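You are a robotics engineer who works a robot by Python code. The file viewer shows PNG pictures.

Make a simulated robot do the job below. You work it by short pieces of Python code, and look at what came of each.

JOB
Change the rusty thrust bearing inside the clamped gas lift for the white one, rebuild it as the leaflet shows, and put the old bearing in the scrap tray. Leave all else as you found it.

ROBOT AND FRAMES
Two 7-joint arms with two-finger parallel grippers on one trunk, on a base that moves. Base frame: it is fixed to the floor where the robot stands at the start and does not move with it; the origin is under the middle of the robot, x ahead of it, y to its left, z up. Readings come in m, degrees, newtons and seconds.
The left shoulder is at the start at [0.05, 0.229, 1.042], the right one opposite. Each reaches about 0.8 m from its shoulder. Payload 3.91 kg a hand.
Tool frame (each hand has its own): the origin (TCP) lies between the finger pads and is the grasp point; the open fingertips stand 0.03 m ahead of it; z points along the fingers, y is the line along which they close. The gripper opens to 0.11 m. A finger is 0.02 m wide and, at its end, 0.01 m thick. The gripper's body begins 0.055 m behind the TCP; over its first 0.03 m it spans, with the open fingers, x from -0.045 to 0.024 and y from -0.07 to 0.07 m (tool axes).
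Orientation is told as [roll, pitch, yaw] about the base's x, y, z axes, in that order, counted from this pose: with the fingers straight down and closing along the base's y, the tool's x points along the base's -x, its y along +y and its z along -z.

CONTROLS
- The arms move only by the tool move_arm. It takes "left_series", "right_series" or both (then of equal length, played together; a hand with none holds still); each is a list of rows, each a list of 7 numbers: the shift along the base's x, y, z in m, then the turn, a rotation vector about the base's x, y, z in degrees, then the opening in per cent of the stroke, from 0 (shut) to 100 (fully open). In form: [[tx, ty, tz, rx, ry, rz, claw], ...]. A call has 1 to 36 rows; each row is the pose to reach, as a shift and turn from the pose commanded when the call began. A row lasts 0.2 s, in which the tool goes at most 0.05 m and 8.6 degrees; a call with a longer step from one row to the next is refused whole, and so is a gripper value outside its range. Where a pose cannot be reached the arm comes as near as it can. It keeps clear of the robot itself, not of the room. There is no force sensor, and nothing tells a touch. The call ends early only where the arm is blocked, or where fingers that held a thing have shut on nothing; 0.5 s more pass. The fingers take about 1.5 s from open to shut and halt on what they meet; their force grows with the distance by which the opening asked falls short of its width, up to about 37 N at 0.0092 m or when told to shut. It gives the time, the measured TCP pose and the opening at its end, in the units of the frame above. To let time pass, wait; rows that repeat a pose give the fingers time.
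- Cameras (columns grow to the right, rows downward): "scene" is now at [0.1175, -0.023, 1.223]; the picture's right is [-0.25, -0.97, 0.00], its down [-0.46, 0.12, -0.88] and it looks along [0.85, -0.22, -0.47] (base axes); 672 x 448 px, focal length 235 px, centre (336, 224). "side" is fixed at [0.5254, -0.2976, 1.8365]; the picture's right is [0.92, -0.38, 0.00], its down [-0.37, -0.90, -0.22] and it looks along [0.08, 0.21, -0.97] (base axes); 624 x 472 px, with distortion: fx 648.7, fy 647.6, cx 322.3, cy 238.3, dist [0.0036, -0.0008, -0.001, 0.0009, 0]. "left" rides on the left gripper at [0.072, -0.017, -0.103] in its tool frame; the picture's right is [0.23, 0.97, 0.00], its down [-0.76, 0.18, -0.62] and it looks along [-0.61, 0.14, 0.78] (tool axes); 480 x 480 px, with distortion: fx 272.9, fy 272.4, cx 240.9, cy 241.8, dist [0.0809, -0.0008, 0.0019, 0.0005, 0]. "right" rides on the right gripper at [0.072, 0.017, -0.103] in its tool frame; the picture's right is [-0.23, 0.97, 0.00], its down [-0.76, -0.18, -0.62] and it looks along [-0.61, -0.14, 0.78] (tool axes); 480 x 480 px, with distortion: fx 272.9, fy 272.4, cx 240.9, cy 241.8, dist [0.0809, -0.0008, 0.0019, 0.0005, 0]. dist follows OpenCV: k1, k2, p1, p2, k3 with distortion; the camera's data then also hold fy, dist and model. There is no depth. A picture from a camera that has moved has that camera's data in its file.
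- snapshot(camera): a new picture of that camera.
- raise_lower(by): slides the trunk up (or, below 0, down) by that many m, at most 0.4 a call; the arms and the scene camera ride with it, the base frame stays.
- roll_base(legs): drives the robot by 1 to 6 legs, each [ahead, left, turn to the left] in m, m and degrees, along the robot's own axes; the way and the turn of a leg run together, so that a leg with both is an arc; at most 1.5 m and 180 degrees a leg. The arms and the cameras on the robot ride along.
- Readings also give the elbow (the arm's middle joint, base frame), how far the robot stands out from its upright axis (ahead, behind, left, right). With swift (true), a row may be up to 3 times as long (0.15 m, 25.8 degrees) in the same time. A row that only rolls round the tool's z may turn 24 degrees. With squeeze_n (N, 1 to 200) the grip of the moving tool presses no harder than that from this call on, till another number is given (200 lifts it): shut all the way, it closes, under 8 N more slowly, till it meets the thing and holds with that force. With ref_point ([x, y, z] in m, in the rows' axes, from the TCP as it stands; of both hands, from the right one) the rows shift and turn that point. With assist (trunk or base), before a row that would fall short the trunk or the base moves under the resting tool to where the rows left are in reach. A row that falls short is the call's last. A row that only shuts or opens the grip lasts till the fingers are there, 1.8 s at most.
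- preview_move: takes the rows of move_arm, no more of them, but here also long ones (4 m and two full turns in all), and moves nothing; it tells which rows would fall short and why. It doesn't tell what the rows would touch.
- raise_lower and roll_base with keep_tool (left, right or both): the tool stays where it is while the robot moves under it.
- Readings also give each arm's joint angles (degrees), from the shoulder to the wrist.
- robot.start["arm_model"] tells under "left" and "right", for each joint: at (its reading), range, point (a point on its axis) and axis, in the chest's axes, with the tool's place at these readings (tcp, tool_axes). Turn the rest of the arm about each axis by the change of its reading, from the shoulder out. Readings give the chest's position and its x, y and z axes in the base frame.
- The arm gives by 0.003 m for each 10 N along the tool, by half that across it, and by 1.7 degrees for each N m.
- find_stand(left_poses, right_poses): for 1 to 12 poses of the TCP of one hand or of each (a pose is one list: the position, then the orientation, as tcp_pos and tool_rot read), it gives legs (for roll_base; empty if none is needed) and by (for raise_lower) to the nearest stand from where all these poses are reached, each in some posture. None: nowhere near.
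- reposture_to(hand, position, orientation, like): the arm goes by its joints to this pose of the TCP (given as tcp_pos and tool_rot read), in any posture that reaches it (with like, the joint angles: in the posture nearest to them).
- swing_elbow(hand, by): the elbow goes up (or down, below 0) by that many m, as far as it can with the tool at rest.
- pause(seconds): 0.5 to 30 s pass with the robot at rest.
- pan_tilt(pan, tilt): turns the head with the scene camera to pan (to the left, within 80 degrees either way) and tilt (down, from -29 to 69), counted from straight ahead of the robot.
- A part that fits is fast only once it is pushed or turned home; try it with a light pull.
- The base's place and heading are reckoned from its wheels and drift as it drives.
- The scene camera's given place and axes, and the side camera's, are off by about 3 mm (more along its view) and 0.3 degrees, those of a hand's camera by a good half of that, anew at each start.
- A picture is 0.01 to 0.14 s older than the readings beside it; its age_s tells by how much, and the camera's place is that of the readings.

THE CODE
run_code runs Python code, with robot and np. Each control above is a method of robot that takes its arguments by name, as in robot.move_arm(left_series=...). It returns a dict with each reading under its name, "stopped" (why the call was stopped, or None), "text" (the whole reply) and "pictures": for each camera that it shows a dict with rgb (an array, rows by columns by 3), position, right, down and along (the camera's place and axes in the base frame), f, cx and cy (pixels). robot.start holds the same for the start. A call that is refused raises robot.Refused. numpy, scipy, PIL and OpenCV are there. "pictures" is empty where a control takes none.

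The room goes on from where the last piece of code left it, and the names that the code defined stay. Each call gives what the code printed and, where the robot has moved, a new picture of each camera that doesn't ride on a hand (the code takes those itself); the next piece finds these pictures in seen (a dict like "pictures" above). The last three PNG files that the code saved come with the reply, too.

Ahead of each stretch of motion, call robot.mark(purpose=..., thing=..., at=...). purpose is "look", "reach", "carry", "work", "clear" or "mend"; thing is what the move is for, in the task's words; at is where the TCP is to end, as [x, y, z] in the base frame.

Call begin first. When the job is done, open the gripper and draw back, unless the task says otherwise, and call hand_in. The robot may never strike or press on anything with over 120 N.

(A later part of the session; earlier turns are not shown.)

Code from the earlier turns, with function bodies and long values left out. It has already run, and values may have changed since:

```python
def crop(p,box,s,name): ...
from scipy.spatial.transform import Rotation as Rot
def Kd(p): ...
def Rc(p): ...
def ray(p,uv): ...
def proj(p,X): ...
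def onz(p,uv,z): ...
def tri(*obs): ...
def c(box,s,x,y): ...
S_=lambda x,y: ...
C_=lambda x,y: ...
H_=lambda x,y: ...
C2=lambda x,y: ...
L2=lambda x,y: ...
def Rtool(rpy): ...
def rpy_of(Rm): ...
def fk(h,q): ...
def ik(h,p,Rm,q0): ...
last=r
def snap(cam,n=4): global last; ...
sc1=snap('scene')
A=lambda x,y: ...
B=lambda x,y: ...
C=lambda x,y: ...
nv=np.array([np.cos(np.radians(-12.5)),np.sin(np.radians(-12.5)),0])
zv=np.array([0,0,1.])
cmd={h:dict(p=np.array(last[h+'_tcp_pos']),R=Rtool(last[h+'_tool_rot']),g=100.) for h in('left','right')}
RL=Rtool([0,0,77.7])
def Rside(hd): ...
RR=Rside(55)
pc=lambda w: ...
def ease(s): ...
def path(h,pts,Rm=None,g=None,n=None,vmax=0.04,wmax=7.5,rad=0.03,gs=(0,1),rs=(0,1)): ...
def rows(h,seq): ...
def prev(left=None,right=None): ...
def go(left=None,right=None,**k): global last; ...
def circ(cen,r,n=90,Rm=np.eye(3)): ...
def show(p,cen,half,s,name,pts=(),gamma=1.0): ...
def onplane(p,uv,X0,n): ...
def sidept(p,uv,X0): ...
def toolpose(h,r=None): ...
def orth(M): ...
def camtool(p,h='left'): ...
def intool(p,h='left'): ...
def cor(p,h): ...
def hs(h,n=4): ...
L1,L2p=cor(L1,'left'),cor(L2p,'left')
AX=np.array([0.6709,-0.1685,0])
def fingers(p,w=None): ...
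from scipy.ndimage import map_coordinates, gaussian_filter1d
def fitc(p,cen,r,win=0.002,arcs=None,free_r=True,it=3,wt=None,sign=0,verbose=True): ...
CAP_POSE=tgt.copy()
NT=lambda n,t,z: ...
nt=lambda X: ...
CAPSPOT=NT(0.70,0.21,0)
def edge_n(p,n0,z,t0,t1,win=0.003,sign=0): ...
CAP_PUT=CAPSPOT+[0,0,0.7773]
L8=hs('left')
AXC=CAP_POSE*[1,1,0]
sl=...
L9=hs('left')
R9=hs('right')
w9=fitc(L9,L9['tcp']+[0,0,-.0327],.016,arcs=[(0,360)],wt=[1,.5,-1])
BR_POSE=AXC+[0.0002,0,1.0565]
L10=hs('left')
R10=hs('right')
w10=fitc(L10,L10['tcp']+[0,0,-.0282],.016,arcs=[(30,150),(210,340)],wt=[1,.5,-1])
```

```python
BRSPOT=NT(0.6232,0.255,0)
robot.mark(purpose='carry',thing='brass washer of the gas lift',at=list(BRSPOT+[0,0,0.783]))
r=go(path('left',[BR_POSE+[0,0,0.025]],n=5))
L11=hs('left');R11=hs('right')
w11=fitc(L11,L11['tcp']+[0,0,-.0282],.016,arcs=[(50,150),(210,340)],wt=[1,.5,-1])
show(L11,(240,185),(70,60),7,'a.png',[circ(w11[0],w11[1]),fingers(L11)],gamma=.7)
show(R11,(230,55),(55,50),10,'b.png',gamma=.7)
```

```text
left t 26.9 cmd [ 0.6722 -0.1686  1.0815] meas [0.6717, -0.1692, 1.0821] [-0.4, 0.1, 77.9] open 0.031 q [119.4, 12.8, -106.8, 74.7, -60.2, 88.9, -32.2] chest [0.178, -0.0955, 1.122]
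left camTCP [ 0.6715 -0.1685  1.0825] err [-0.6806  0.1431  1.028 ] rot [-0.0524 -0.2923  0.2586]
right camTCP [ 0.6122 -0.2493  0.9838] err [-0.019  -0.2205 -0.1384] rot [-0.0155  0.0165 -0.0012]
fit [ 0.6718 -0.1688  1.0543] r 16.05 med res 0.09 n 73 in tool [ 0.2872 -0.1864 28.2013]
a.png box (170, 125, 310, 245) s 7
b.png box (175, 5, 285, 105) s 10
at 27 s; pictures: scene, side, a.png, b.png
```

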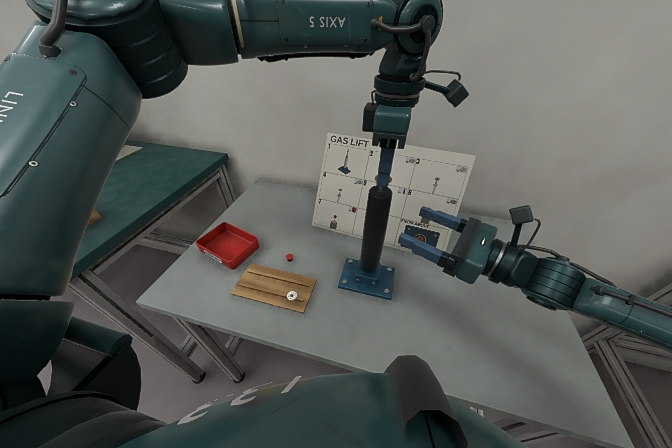

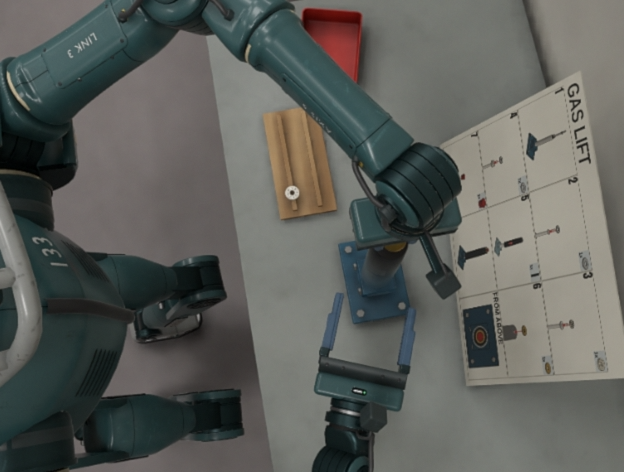

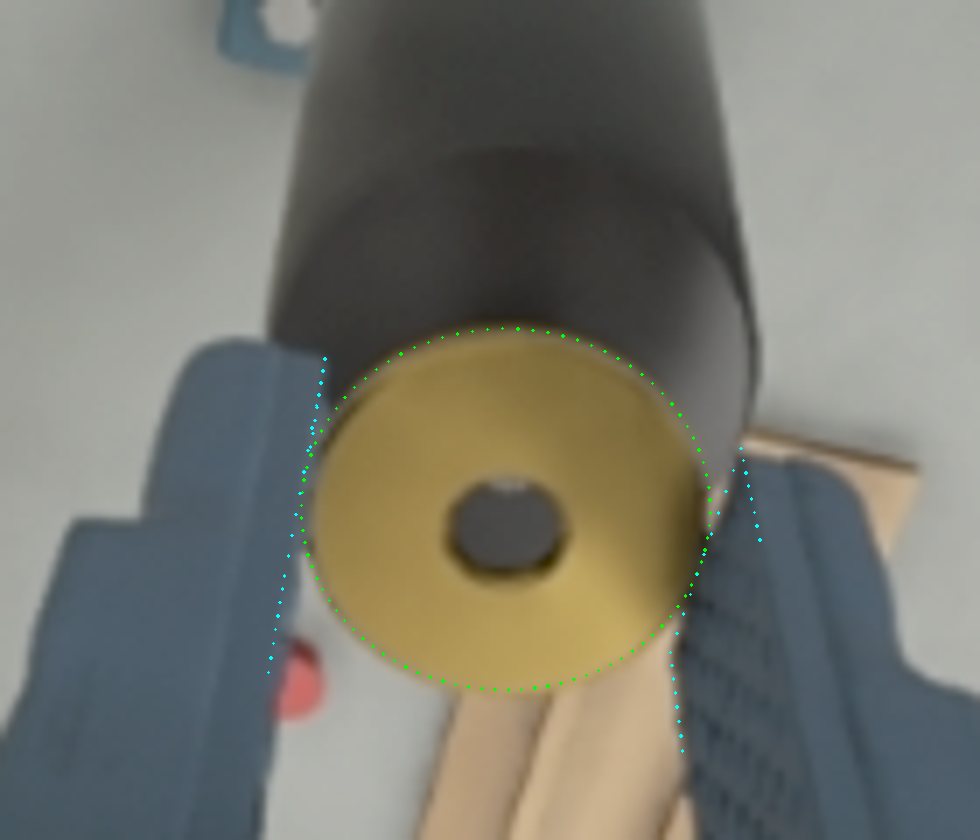

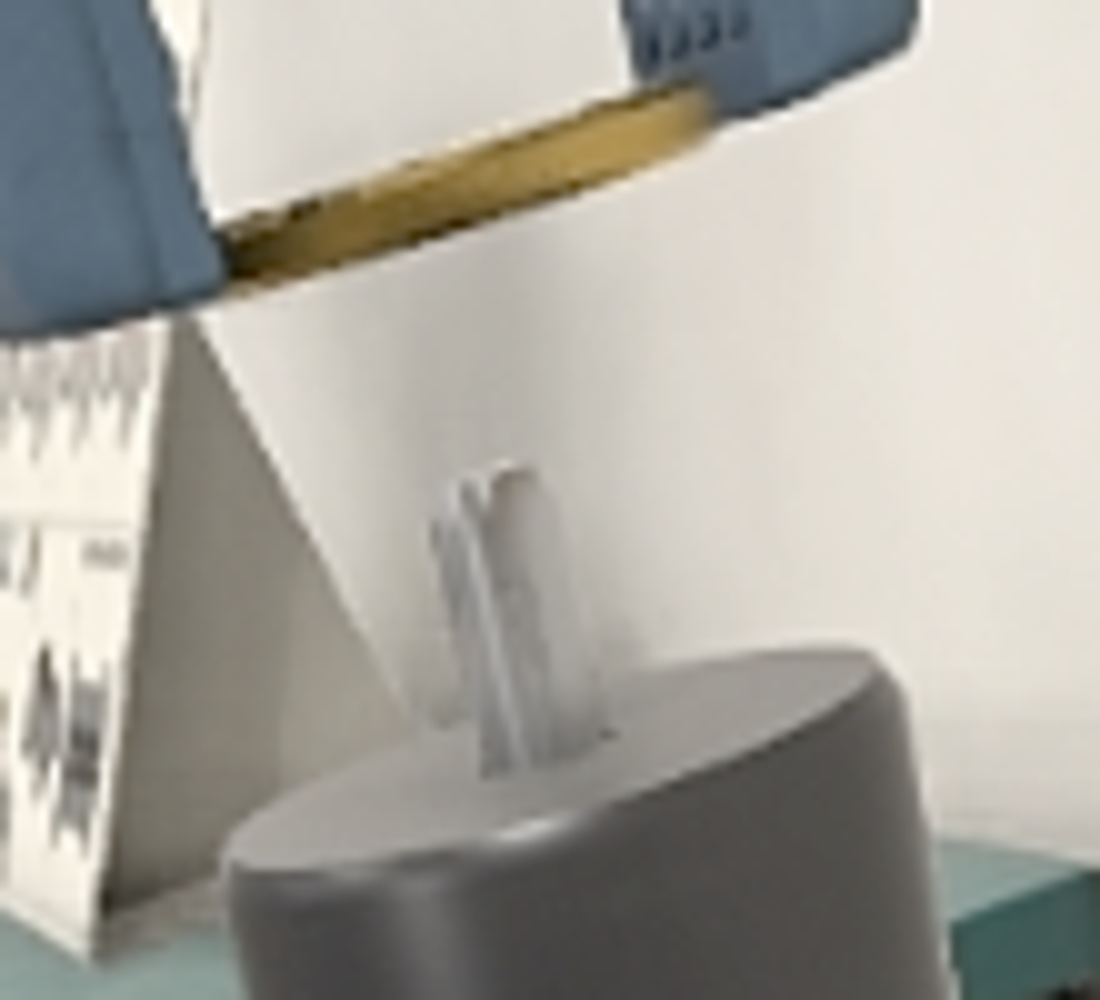

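```python
sl=path('left',[NT(0.65,0.19,1.085),BRSPOT+[0,0,0.92],BRSPOT+[0,0,0.790]],rad=0.09)
r=go(sl)
L12=hs('left');R12=hs('right')
w12=fitc(L12,L12['tcp']+[0,0,-.0287],.016,arcs=[(50,150),(210,340)],wt=[0,.5,-1]);print(nt(w12[0]),nt(L12['tcp']))
def rails(z): return np.array([NT(n,t,z) for n in(.627,.619,.583,.575) for t in np.linspace(.123,.303,60)])
fa12=show(L12,(260,140),(130,130),4,'a.png',[circ(w12[0],w12[1]),rails(.7545)],gamma=.9)
fb12=show(R12,L12['tcp']-[0,0,.03],(35,30),14,'b.png',gamma=.8)
```

```text
left t 30.8 cmd [0.6636 0.1141 0.79  ] meas [0.6632, 0.1144, 0.7888] [-0.3, 0.0, 77.9] open 0.031 q [95.4, 57.6, -124.1, 103.2, -94.3, 60.5, -43.7] chest [0.178, -0.0954, 1.1225]
left camTCP [0.6621 0.1125 0.79  ] err [-1.5173 -1.5918  0.0369] rot [-0.124  -0.2217  0.1701]
right camTCP [ 0.6121 -0.2492  0.9839] err [-0.1096 -0.1283 -0.0426] rot [-0.0246  0.0029  0.0036]
fit [0.6627 0.1132 0.7613] r 16.76 med res 0.18 n 73 in tool [-0.9154 -0.3292 28.7005]
[0.6225 0.254  0.7613] [0.6221 0.2531 0.79  ]
a.png box (130, 10, 390, 270) s 4
b.png box (149, 205, 219, 265) s 14
at 31 s; pictures: scene, side, a.png, b.png
```

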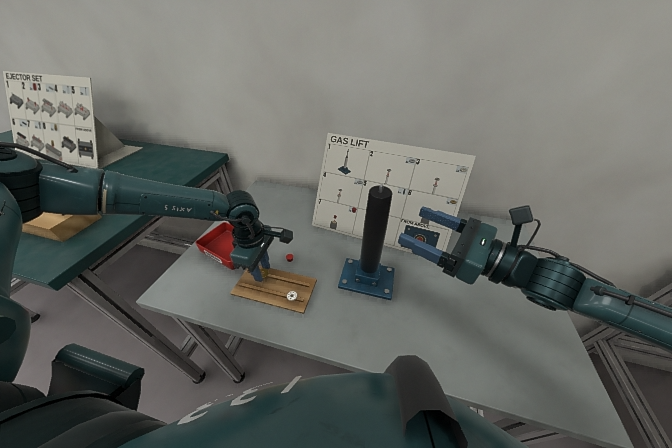

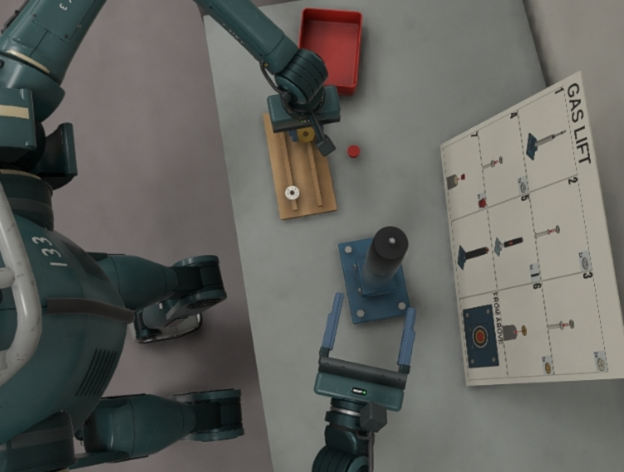

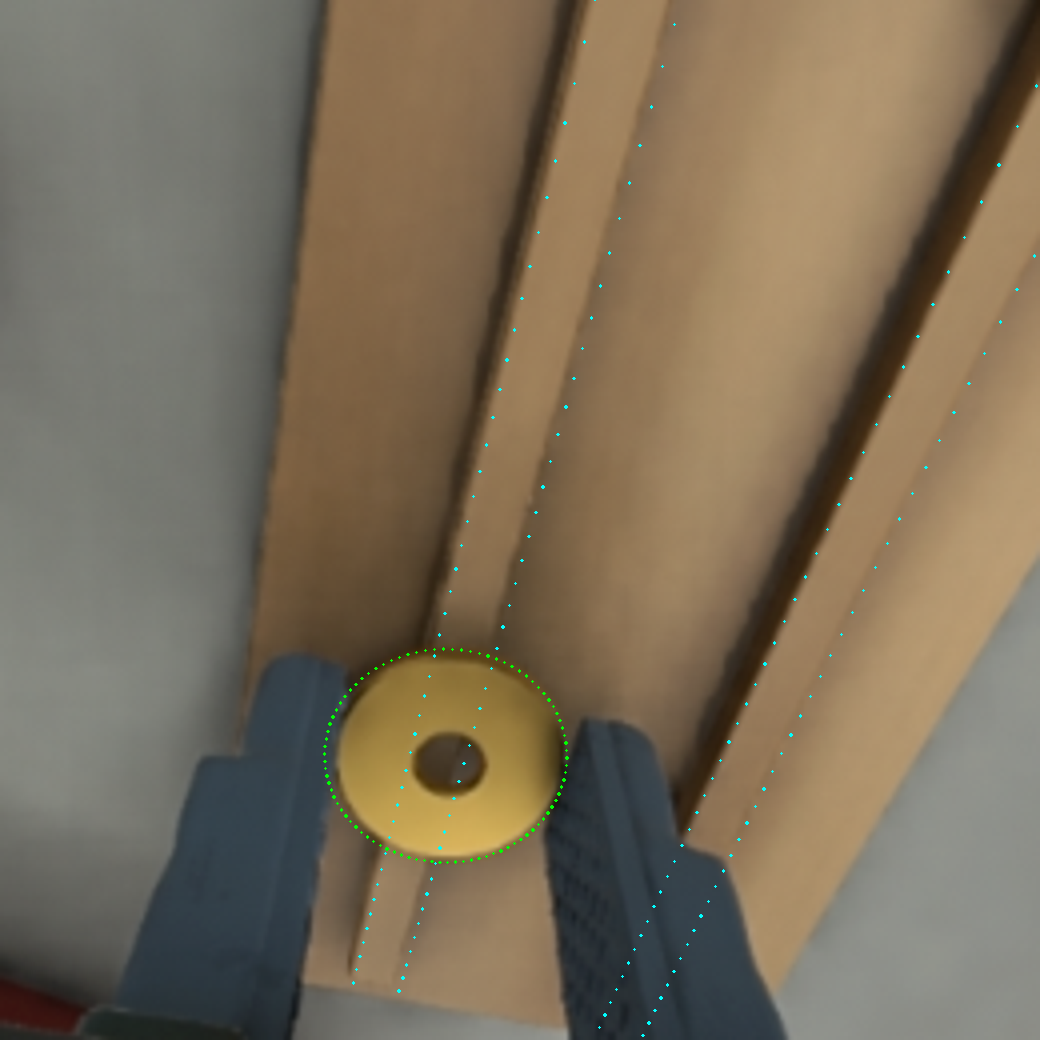

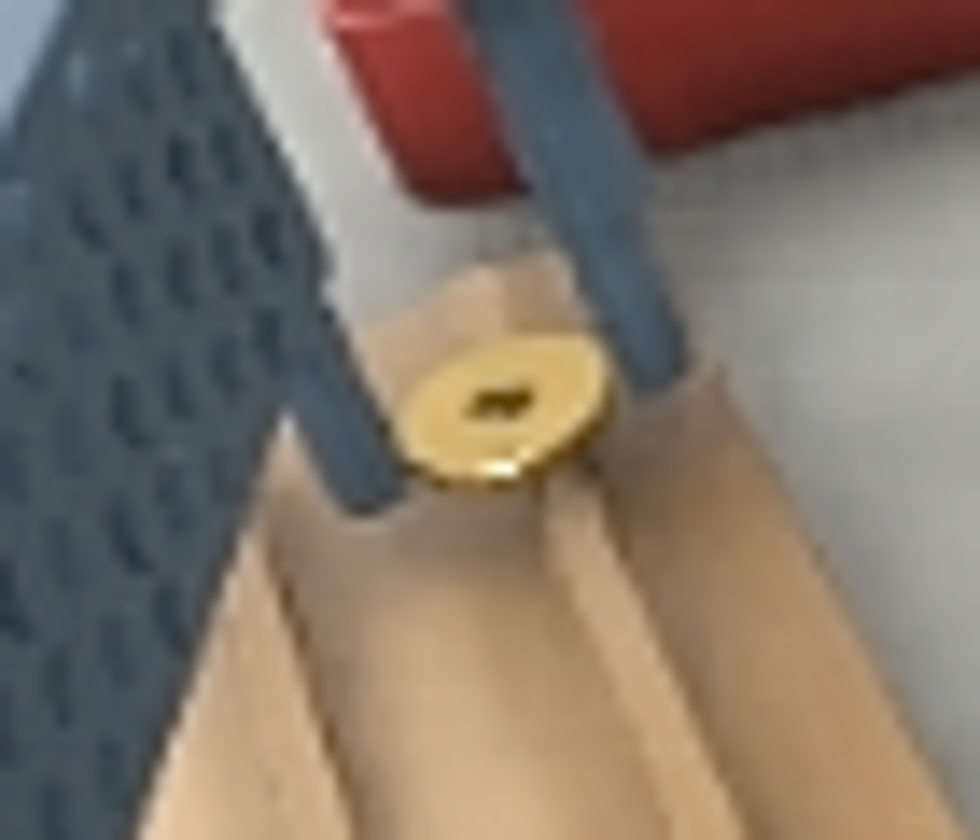

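```python
def railfit(p,tr2,tr1):
    out=[]
    for zr in(0.752,0.755):
        a=edge_n(p,.627,zr,*tr2,sign=-1);b=edge_n(p,.582,zr,*tr1,sign=-1)
        tm=np.mean(tr1);t0=nt(p['tcp'])[1]
        f=lambda e,t:e[0]+np.radians(e[1])*(t-.22)
        out.append((zr,f(a,tm)-f(b,tm),f(a,t0),f(b,t0),a[2],b[2]))
    out=np.array(out);u=(0.0449-out[0,1])/(out[1,1]-out[0,1]);o=out[0]+u*(out[1]-out[0]);T=nt(p['tcp'])
    print('rail top z',o[0],'below TCP %.1f'%((T[2]-o[0])*1000),'dn rail2 %.1f rail1 %.1f'%((o[2]-.004-T[0])*1000,(o[3]-.004-T[0])*1000),'res',o[4:]*1000)
    return o
railfit(L12,(.17,.235),(.18,.25))
railfit(L8,(.14,.23),(.2,.25))
print(edge_n(L12,.627,.754,.2,.235,sign=-1),edge_n(L12,.619,.754,.21,.235,win=.002))
```

```text
rail top z 0.7535802818847592 below TCP 36.5 dn rail2 2.2 rail1 -43.1 res [0.7522 0.0675]
rail top z 0.7533664715381514 below TCP 25.6 dn rail2 -77.9 rail1 -122.8 res [0.0538 0.0501]
(np.float64(0.6277760439560438), np.float64(0.4593736344262159), np.float64(0.00012710262358847402)) (np.float64(0.6202903794871795), np.float64(0.06769716717871432), np.float64(0.00015975365651286583))
at 31 s; pictures: none, as the robot has not moved
```

```python
BR_PUT=BRSPOT+nv*0.0018+[0,0,0.7840]
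r=go(path('left',[BR_PUT],n=2)+[(BR_PUT,RL,pc(0.040))])
L13=hs('left')
w13=fitc(L13,L13['tcp']+[0,0,-.0287],.016,arcs=[(0,360)],wt=[1,1,-1]);print(nt(w13[0]),nt(L13['tcp']))
railfit(L13,(.2,.235),(.18,.25))
show(L13,(240,175),(90,80),6,'a.png',[circ(w13[0],w13[1])],gamma=.9)
# tube axis seen from the right hand
R13=hs('right')
def tube_edges(p,X0,zs,r=.022):
    im=p['rgb'].astype(float).sum(2);d=np.array(X0)-p['position'];d[2]=0;D=np.linalg.norm(d);d/=D;s=np.cross(d,zv)
    for z in zs:
        o=[]
        for sg in(-1,1):
            us=sg*(r+np.linspace(-.005,.005,101));uv=proj(p,[X0*[1,1,0]+zv*z+s*u for u in us])
            g=gaussian_filter1d(map_coordinates(im,[uv[:,1],uv[:,0]],order=1),3,order=1,mode='nearest');o.append(us[g.argmax()])
        print(z,'centre %.2f width %.2f'%(np.mean(o)*1000,(o[1]-o[0])*1000))
    print('lateral axis',s,'dist',D)
tube_edges(R13,AX,[1.02,1.0,.98,.96,.94,.92,.9,.88,.86,.84])
tube_edges(L2p,AX,[1.0,.96,.92,.88,.84])
tube_edges(sc1,AX,[1.0,.96,.92,.88,.84,.82])
```

```text
left t 31.6 cmd [0.6654 0.1137 0.784 ] meas [0.665, 0.1121, 0.7824] [-0.2, 0.0, 77.8] open 0.0395 q [94.5, 56.8, -124.0, 102.1, -94.4, 59.8, -43.8] chest [0.1779, -0.0954, 1.1225]
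left camTCP [0.6651 0.1117 0.7843] err [-0.3092 -1.9487  0.3181] rot [ 0.0161 -0.1719  0.1267]
fit [0.6642 0.1152 0.7556] r 16.03 med res 0.07 n 120 in tool [-3.2065  1.6647 28.6983]
[0.6235 0.2563 0.7556] [0.6251 0.253  0.7843]
rail top z 0.754259442807393 below TCP 30.1 dn rail2 -0.4 rail1 -45.4 res [0.0683 0.056 ]
a.png box (150, 95, 330, 255) s 6
right camTCP [ 0.612  -0.2493  0.9838] err [-0.2104 -0.2284 -0.1433] rot [-0.0173  0.019  -0.0083]
1.02 centre 0.25 width 45.30
1.0 centre 1.50 width 48.00
0.98 centre -0.15 width 51.50
0.96 centre 0.05 width 48.50
0.94 centre 0.85 width 48.30
0.92 centre 0.65 width 48.90
0.9 centre 1.15 width 48.30
0.88 centre 0.85 width 48.50
0.86 centre 0.75 width 48.50
0.84 centre 3.40 width 43.00
lateral axis [ 0.8586 -0.5127  0.    ] dist 0.20253881058308632
1.0 centre -0.10 width 47.60
0.96 centre -0.50 width 48.80
0.92 centre -0.90 width 49.00
0.88 centre -0.50 width 48.20
0.84 centre -0.90 width 46.60
lateral axis [ 0.9999 -0.0151  0.    ] dist 0.07399891266890732
1.0 centre -1.90 width 46.80
0.96 centre -2.15 width 47.90
0.92 centre -1.85 width 49.10
0.88 centre -2.45 width 47.90
0.84 centre -2.25 width 47.90
0.82 centre -2.40 width 48.40
lateral axis [-0.1819 -0.9833  0.    ] dist 0.38644804307953234
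at 32 s; pictures: scene, side, a.png
```

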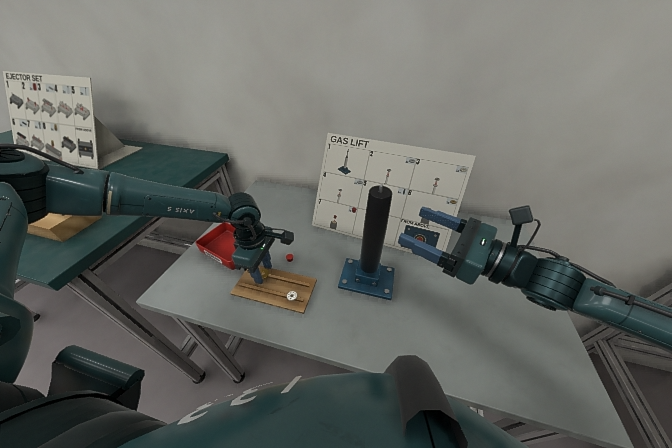

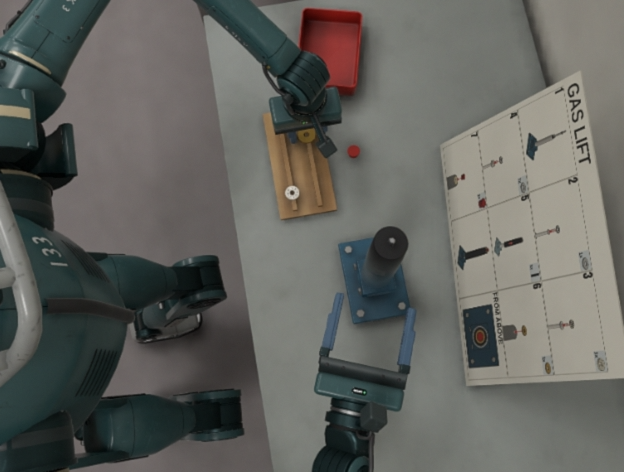

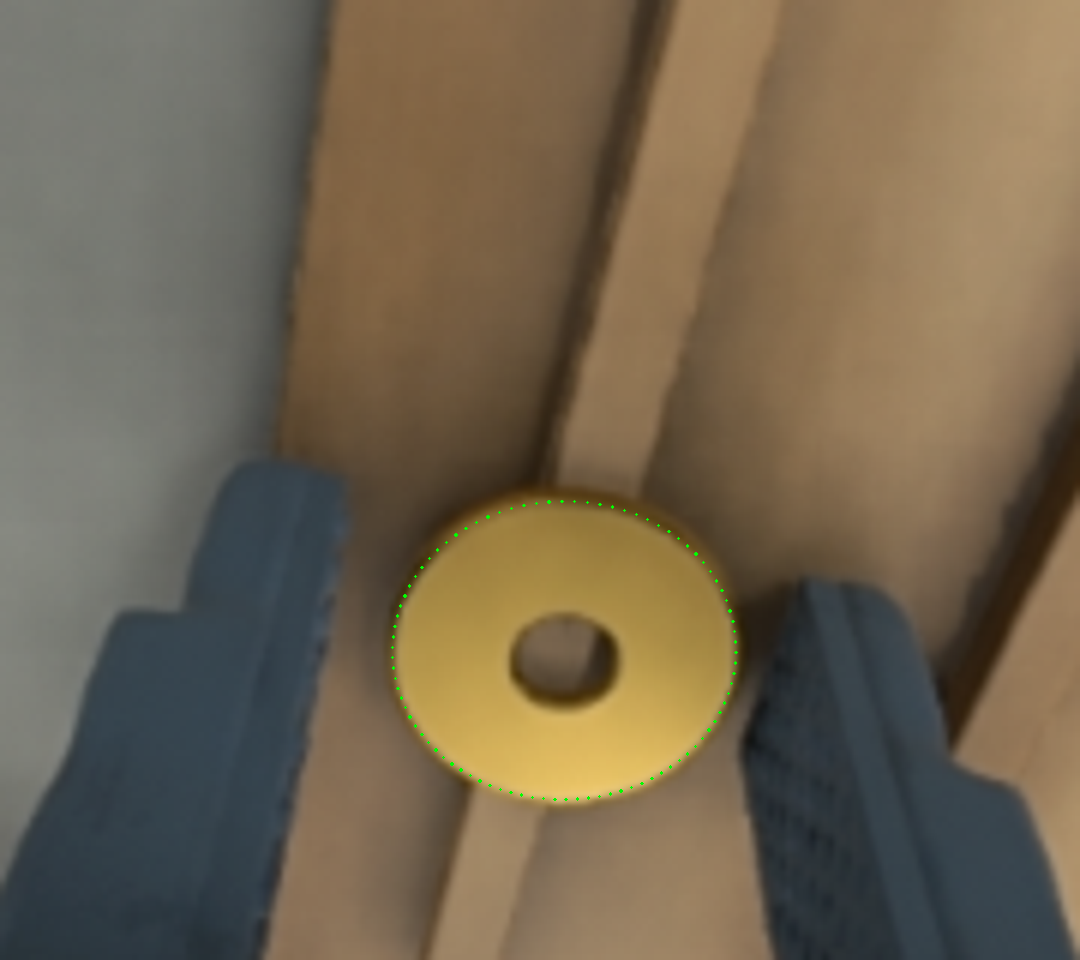

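```python
TUBE=AX+np.array([0.8586,-0.5127,0])*0.0005+[0,0,0.95]
WAIT=NT(0.65,0.22,1.0)
sl=path('left',[BR_PUT+[0,0,0.1],WAIT],n=9,rad=0.05)
sr=path('right',[TUBE],RR,pc(0.064),n=9,gs=(.4,1))
robot.mark(purpose='reach',thing='black outer tube of the gas lift',at=list(TUBE))
r=go(sl,sr)
L14=hs('left');R14=hs('right');sc14=snap('scene');sd14=snap('side')
tube_edges(R14,R14['tcp'],[1.02,1.0,.99,.98,.97,.96],r=.024)
show(R14,(240,160),(130,130),4,'a.png',[circ(R14['tcp']*[1,1,0]+[0,0,1.0265],.022),fingers(R14),[R14['tcp']*[1,1,0]+[0,0,z] for z in np.linspace(1.0265,1.041,8)]],gamma=.7)
show(L14,BR_PUT-[0,0,.03],(80,70),6,'b.png')
show(sd14,(380,280),(70,70),6,'c.png')
```

```text
left t 34.4 cmd [0.6822 0.0741 1.    ] meas [0.6805, 0.0759, 0.9977] [-0.2, -0.1, 77.9] open 0.0395 q [115.6, 55.4, -111.3, 103.4, -76.3, 86.9, -44.7] chest [0.1787, -0.0955, 1.1223]
right t 34.4 cmd [ 0.6713 -0.1688  0.95  ] meas [0.671, -0.1692, 0.949] [-151.9, 89.8, 82.9] open 0.0633 q [58.3, 36.6, -81.2, 100.4, 27.9, 7.3, -144.7] chest [0.1787, -0.0955, 1.1223]
left camTCP [0.6793 0.076  0.999 ] err [-2.9493  1.8861 -1.0426] rot [ 0.0464 -0.1536  0.1849]
right camTCP [ 0.672  -0.171   0.9514] err [ 0.6582 -2.2121  1.3782] rot [ 0.2348  0.01   -0.2003]
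1.02 centre -2.45 width 49.90
1.0 centre 1.75 width 51.30
0.99 centre -0.60 width 47.00
0.98 centre -0.35 width 47.90
0.97 centre -1.05 width 50.10
0.96 centre -0.85 width 50.30
lateral axis [ 0.8986 -0.4388  0.    ] dist 0.10395824862305394
a.png box (110, 30, 370, 290) s 4
b.png box (172, 68, 332, 208) s 6
c.png box (310, 210, 450, 350) s 6
at 34 s; pictures: scene, side, a.png, b.png, c.png
```

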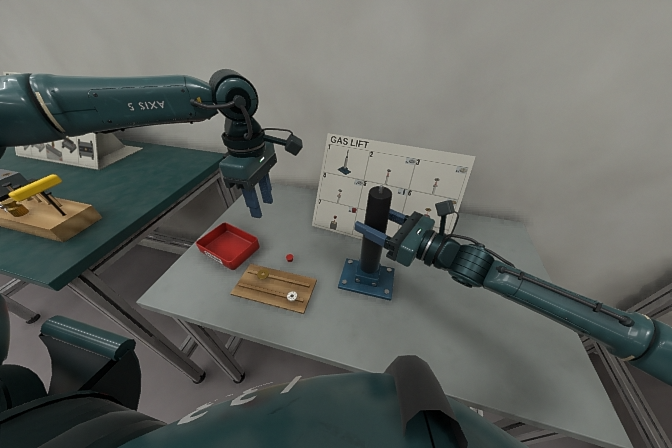

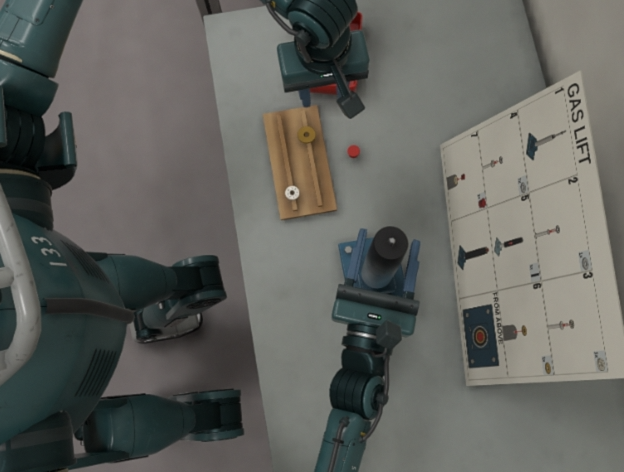

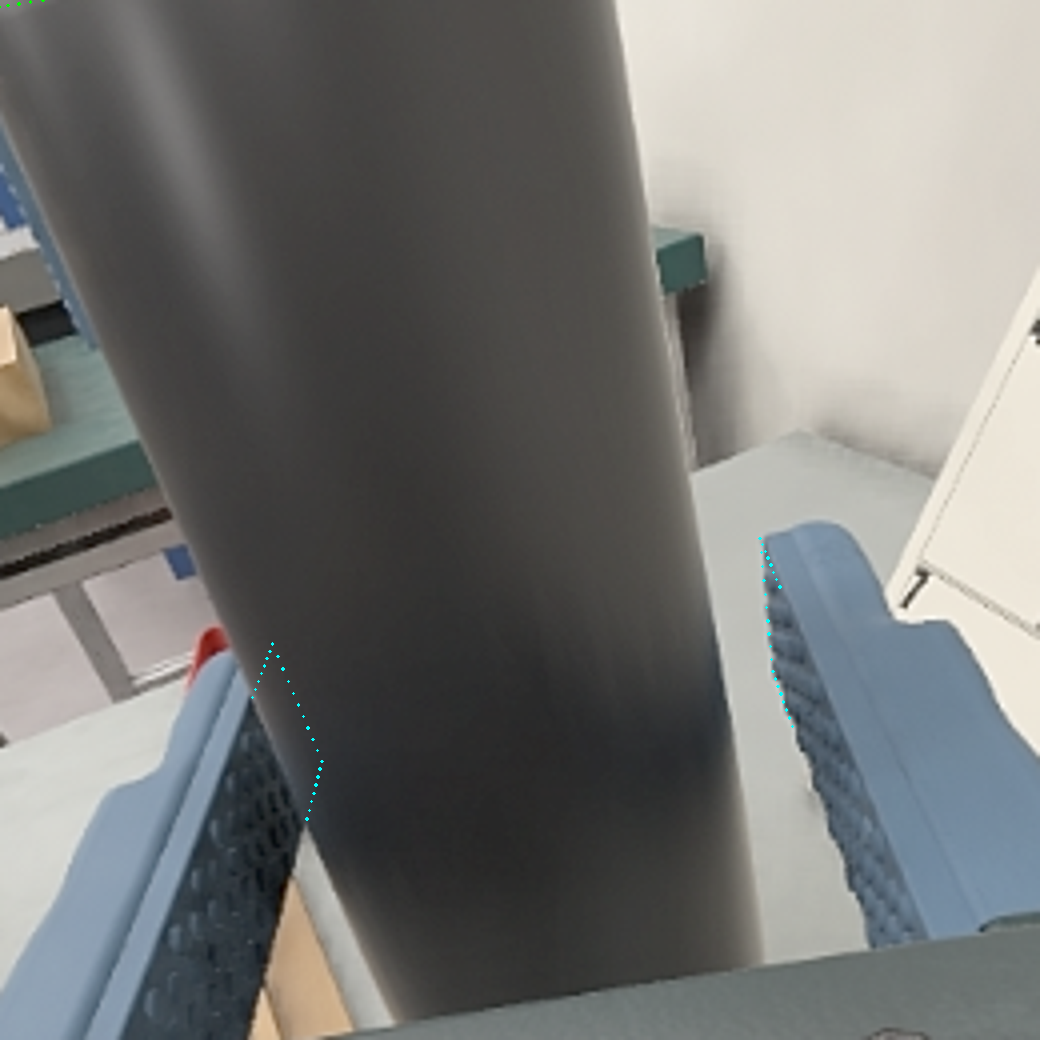

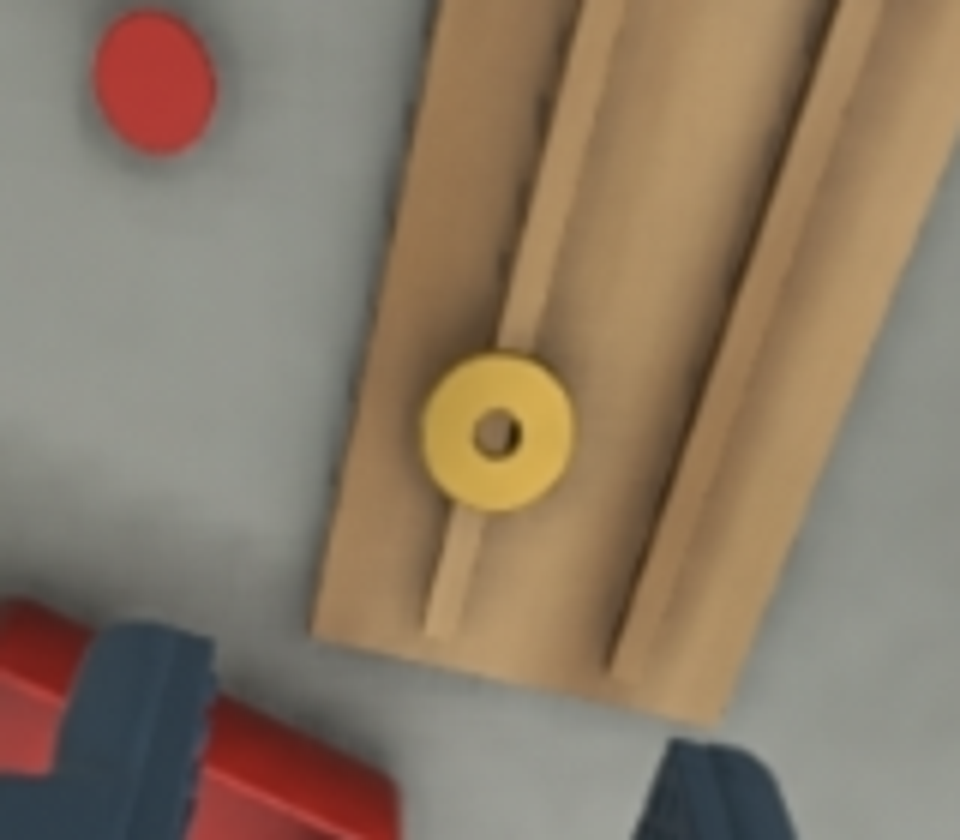

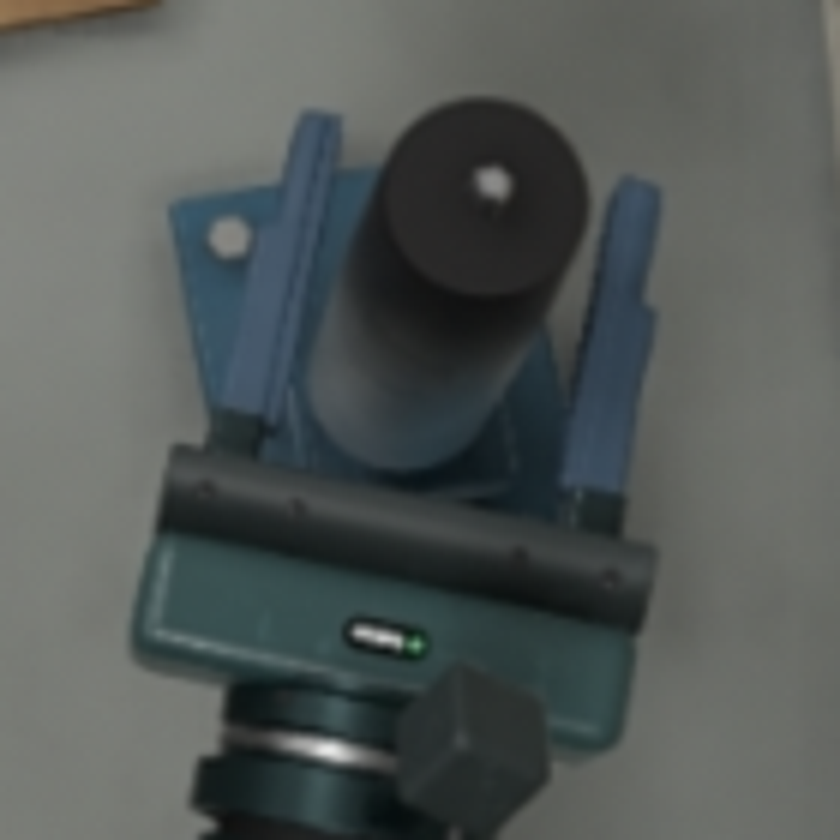

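```python
TUBE=cmd['right']['p']+RR[:,1]*(-0.0008)
print(RR[:,1])
r=go(None,[(TUBE,RR,pc(0.056)),(TUBE,RR,0.)],squeeze_n=200)
R15=hs('right');sc15=snap('scene',8);sd15=snap('side')
def est(h,p):
    t,Rm,w=toolpose(h);Rch=np.array(last['chest axes']);a,b,_=fk(h,last[h+'_joint angles']);a=Rch.T@a+last['chest position'];b=Rch.T@b
    for n,(x,y) in dict(read=(t,Rm),cam=(p['tcp'],p['R']),fk=(a,b)).items(): print(' ',n,(x-cmd[h]['p'])*1000,Rot.from_matrix(y@cmd[h]['R'].T).as_rotvec(degrees=True))
est('right',R15)
tube_edges(R15,R15['tcp'],[.99,.98,.97,.96],r=.025)
tube_edges(sc15,AX,[1.0,.9,.88,.86,.84,.82],r=.024)
tube_edges(sc14,AX,[1.0,.9,.88,.86,.84,.82],r=.024)
show(sc15,AX+[0,0,.8],(35,35),14,'a.png',[circ(AX+[0,0.002,.80],.024,30)],gamma=.6)
prev(None,path('right',[TUBE+[0,0,.28]],n=14))
q=np.array(last['right_joint angles']);Rch=np.array(last['chest axes'])
for d in np.arange(0,.29,.035):
    q,e=ik('right',Rch@(TUBE+[0,0,d]-last['chest position']),Rch@RR,q);print(round(d,3),q.round(0))
```

```text
[ 0.8192 -0.5736  0.    ]
right t 35.9 cmd [ 0.6707 -0.1683  0.95  ] meas [0.671, -0.1686, 0.9511] [-160.5, 89.7, 74.1] open 0.0485 q [57.9, 36.5, -80.7, 100.7, 27.7, 6.8, -144.8] chest [0.1787, -0.0957, 1.1224]
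right camTCP [ 0.6723 -0.169   0.9506] err [ 1.5851 -0.7319  0.5767] rot [ 0.1704  0.0044 -0.3005]
  read [ 0.326  -0.3025  1.1   ] [ 0.2888 -0.0812 -0.4   ]
  cam [ 1.5851 -0.7319  0.5767] [ 0.1704  0.0044 -0.3005]
  fk [-0.3404  0.1747  0.2588] [ 0.2642 -0.055  -0.2619]
0.99 centre 0.20 width 46.40
0.98 centre 0.25 width 47.90
0.97 centre -0.05 width 47.90
0.96 centre -0.10 width 51.80
lateral axis [ 0.8977 -0.4407  0.    ] dist 0.1038904193657866
1.0 centre -2.00 width 46.40
0.9 centre 0.90 width 55.20
0.88 centre -3.40 width 47.60
0.86 centre -2.85 width 49.10
0.84 centre -2.90 width 46.80
0.82 centre -2.85 width 45.50
lateral axis [-0.1812 -0.9835  0.    ] dist 0.3863935817272332
1.0 centre -1.90 width 47.20
0.9 centre 0.90 width 55.20
0.88 centre -0.05 width 53.90
0.86 centre -2.05 width 48.10
0.84 centre -2.70 width 48.80
0.82 centre -2.25 width 47.30
lateral axis [-0.1822 -0.9833  0.    ] dist 0.38646624690909304
a.png box (334, 230, 404, 300) s 14
every row is in reach
0.0 [  56.   36.  -78.  101.    8.    6. -127.]
0.035 [  61.   37.  -79.  104.   -1.    3. -113.]
0.07 [  67.   39.  -81.  106.   -5.    1. -103.]
0.105 [ 75.  40. -84. 108.  -6.  -1. -96.]
0.14 [ 83.  40. -87. 109.  -6.  -2. -90.]
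0.175 [ 91.  40. -91. 110.  -5.  -2. -85.]
0.21 [ 99.  40. -94. 109.  -3.  -2. -80.]
0.245 [106.  39. -96. 108.  -1.  -0. -76.]
0.28 [114.  38. -99. 106.   0.   1. -71.]
at 36 s; pictures: scene, side, a.png
```

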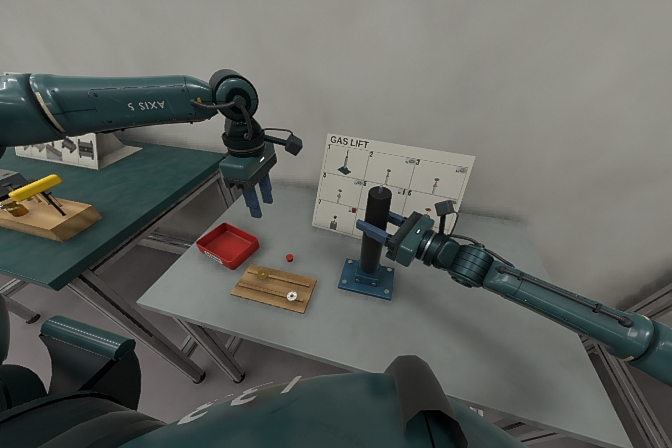

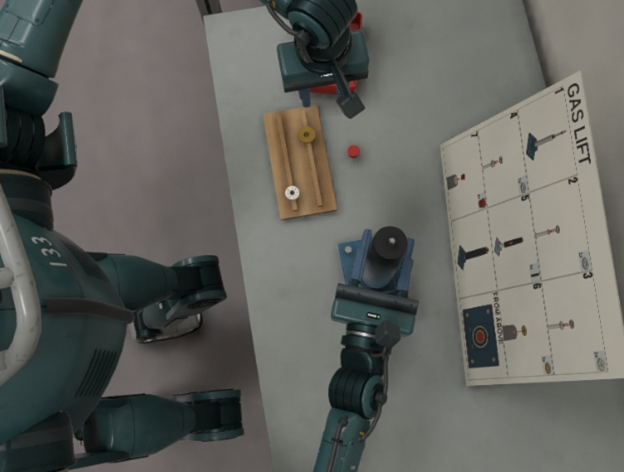

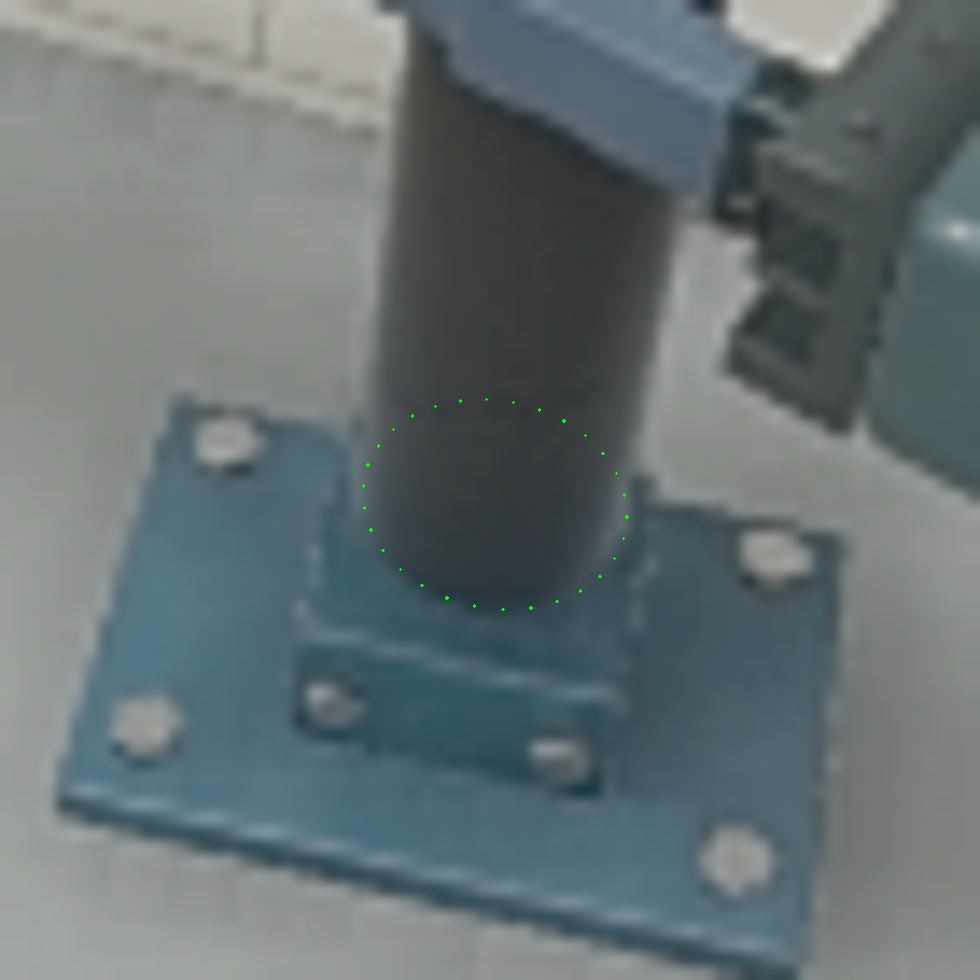

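```python
robot.mark(purpose='work',thing='black outer tube of the gas lift',at=list(TUBE+[0,0,.27]))
r=go(None,path('right',[TUBE+[0,0,.185]],n=14))
R16=hs('right');sc16=snap('scene',8);sd16=snap('side')
est('right',R16)
tube_edges(R16,R16['tcp'],np.array([.99,.98,.97,.96])+.185,r=.025)
tube_edges(sc16,AX,[1.19,1.17,1.08,1.06,1.04,1.02,1.0],r=.024)
tube_edges(sc16,AX,[.92,.9,.88,.86,.84],r=.014)
show(sc16,AX+[0,0,.97],(50,80),7,'a.png',gamma=.7)
show(sd16,(385,250),(70,70),6,'b.png',[circ(AX+[0.0047,0.0053,1.0265+.185],.022,30)])
```

```text
right t 39.6 cmd [ 0.6707 -0.1683  1.135 ] meas [0.67, -0.167, 1.1336] [-142.2, 89.8, 92.4] open 0.0488 q [89.6, 40.2, -87.3, 110.4, 37.6, -3.7, -127.1] chest [0.179, -0.0956, 1.1223]
right camTCP [ 0.668  -0.1676  1.1355] err [-2.7051  0.6958  0.4586] rot [ 0.2023  0.093  -0.1914]
  read [-0.674   1.2975 -1.4   ] [ 0.1998  0.0091 -0.4   ]
  cam [-2.7051  0.6958  0.4586] [ 0.2023  0.093  -0.1914]
  fk [-2.0025  1.4028 -0.5662] [ 0.1385 -0.0591 -0.2813]
1.175 centre -2.35 width 52.30
1.165 centre 0.25 width 47.50
1.155 centre -0.10 width 48.20
1.145 centre -0.05 width 51.50
lateral axis [ 0.899 -0.438  0.   ] dist 0.10387817849983041
1.19 centre -2.55 width 46.90
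1.17 centre -2.90 width 47.40
1.08 centre -2.90 width 49.00
1.06 centre -2.90 width 49.00
1.04 centre -3.00 width 48.80
1.02 centre -3.30 width 48.60
1.0 centre -3.05 width 49.30
lateral axis [-0.1821 -0.9833  0.    ] dist 0.38605472410009445
0.92 centre -2.10 width 28.20
0.9 centre -2.15 width 28.50
0.88 centre 2.75 width 32.10
0.86 centre 0.50 width 19.80
0.84 centre -0.85 width 22.90
lateral axis [-0.1821 -0.9833  0.    ] dist 0.38605472410009445
a.png box (327, 134, 427, 294) s 7
b.png box (315, 180, 455, 320) s 6
at 40 s; pictures: scene, side, a.png, b.png
```

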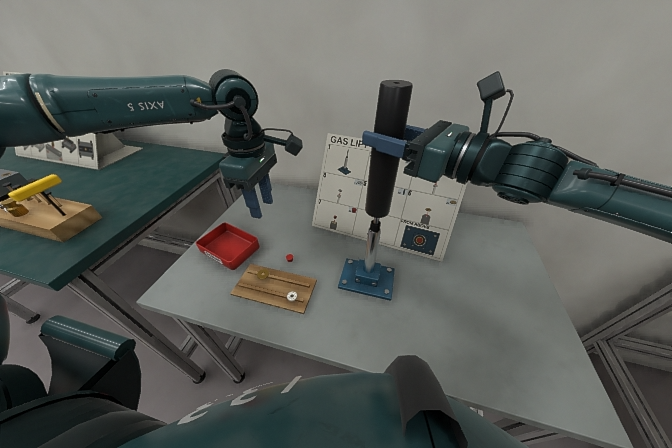

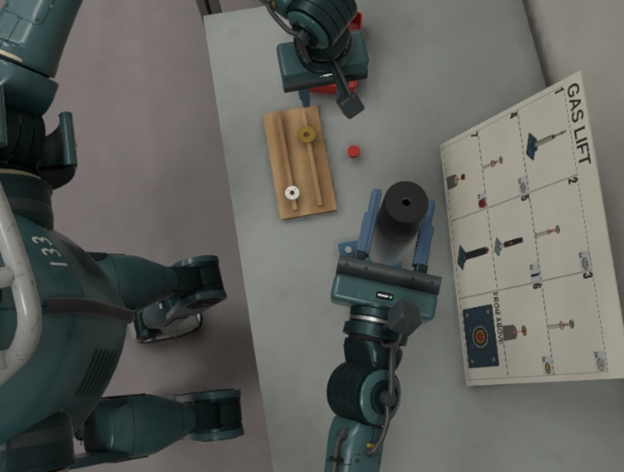

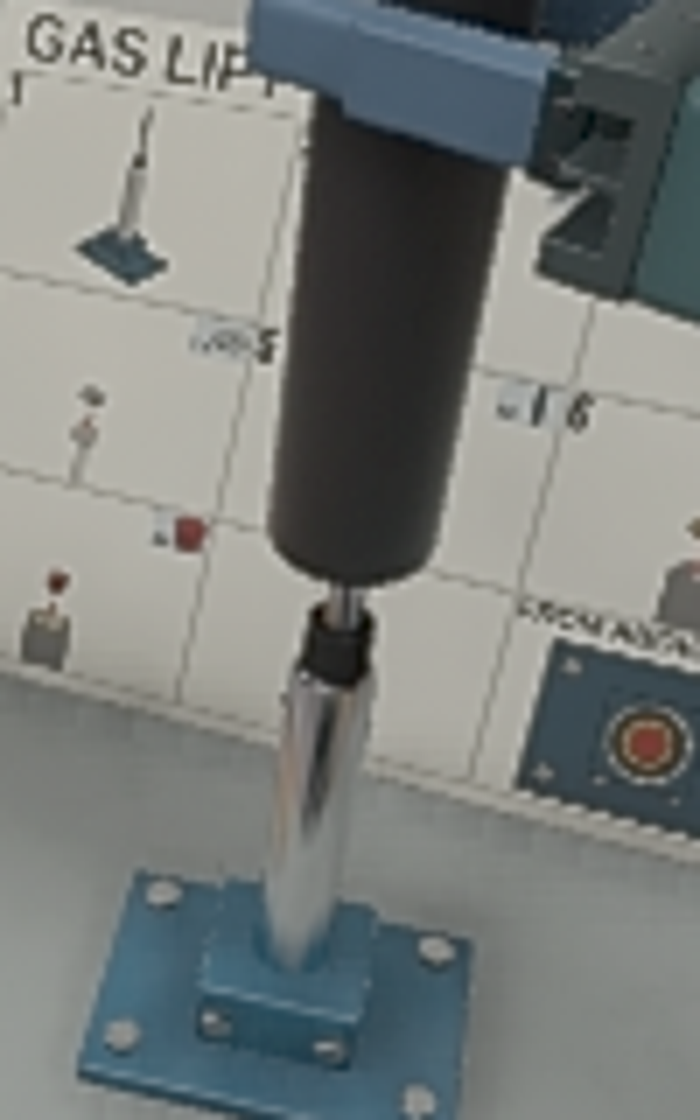

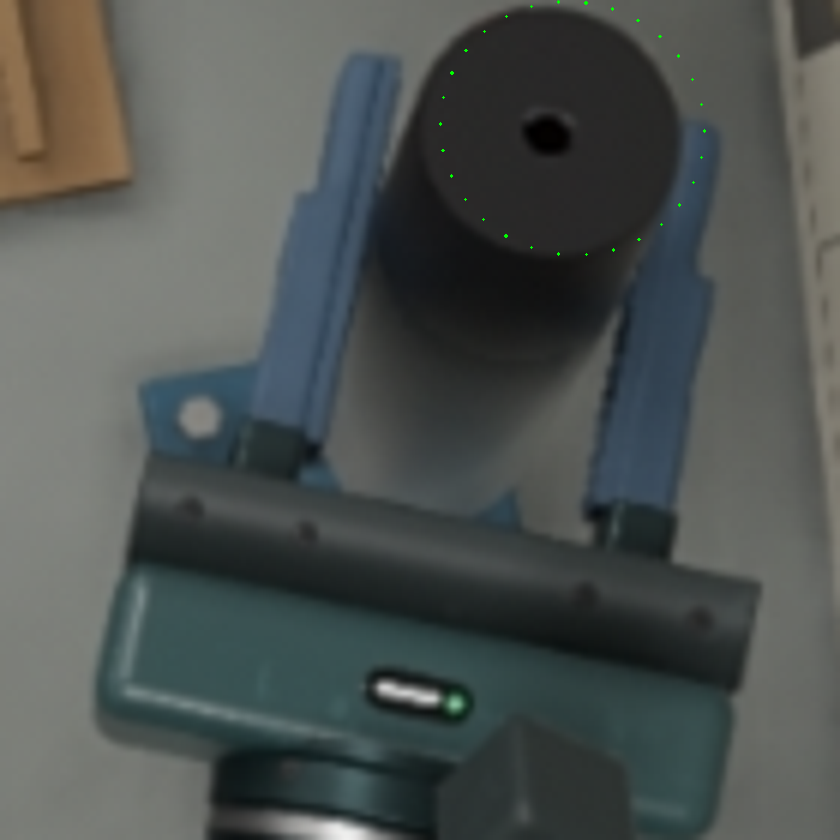

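```python
TUBE_UP=TUBE+[0.0022,-0.0014,.275]
r=go(None,path('right',[TUBE+[.002,-.0013,.197],TUBE_UP],n=10,rad=.005))
R17=hs('right');sc17=snap('scene',8);sd17=snap('side')
est('right',R17)
tube_edges(sc17,AX,[1.16,1.14,1.12,1.10,1.09],r=.024)
show(sc17,AX+[0,0,1.02],(40,45),11,'a.png',gamma=.8)
```

```text
right t 41.9 cmd [ 0.6729 -0.1697  1.225 ] meas [0.671, -0.1685, 1.2255] [-138.2, 89.8, 96.6] open 0.0488 q [113.2, 38.4, -99.6, 106.5, 45.9, 0.8, -117.1] chest [0.1789, -0.0955, 1.1223]
right camTCP [ 0.6711 -0.1675  1.2271] err [-1.7976  2.1503  2.1352] rot [ 0.2712  0.1394 -0.2313]
  read [-1.874   1.1975  0.5   ] [ 0.1986  0.0233 -0.2   ]
  cam [-1.7976  2.1503  2.1352] [ 0.2712  0.1394 -0.2313]
  fk [-1.5567  2.4402  0.4722] [ 0.1866 -0.0103 -0.2862]
1.16 centre -2.80 width 48.60
1.14 centre -2.35 width 48.90
1.12 centre -3.20 width 49.00
1.1 centre -2.90 width 49.00
1.09 centre -2.55 width 48.50
lateral axis [-0.1821 -0.9833  0.    ] dist 0.3861530525581794
a.png box (340, 149, 420, 239) s 11
at 42 s; pictures: scene, side, a.png
```

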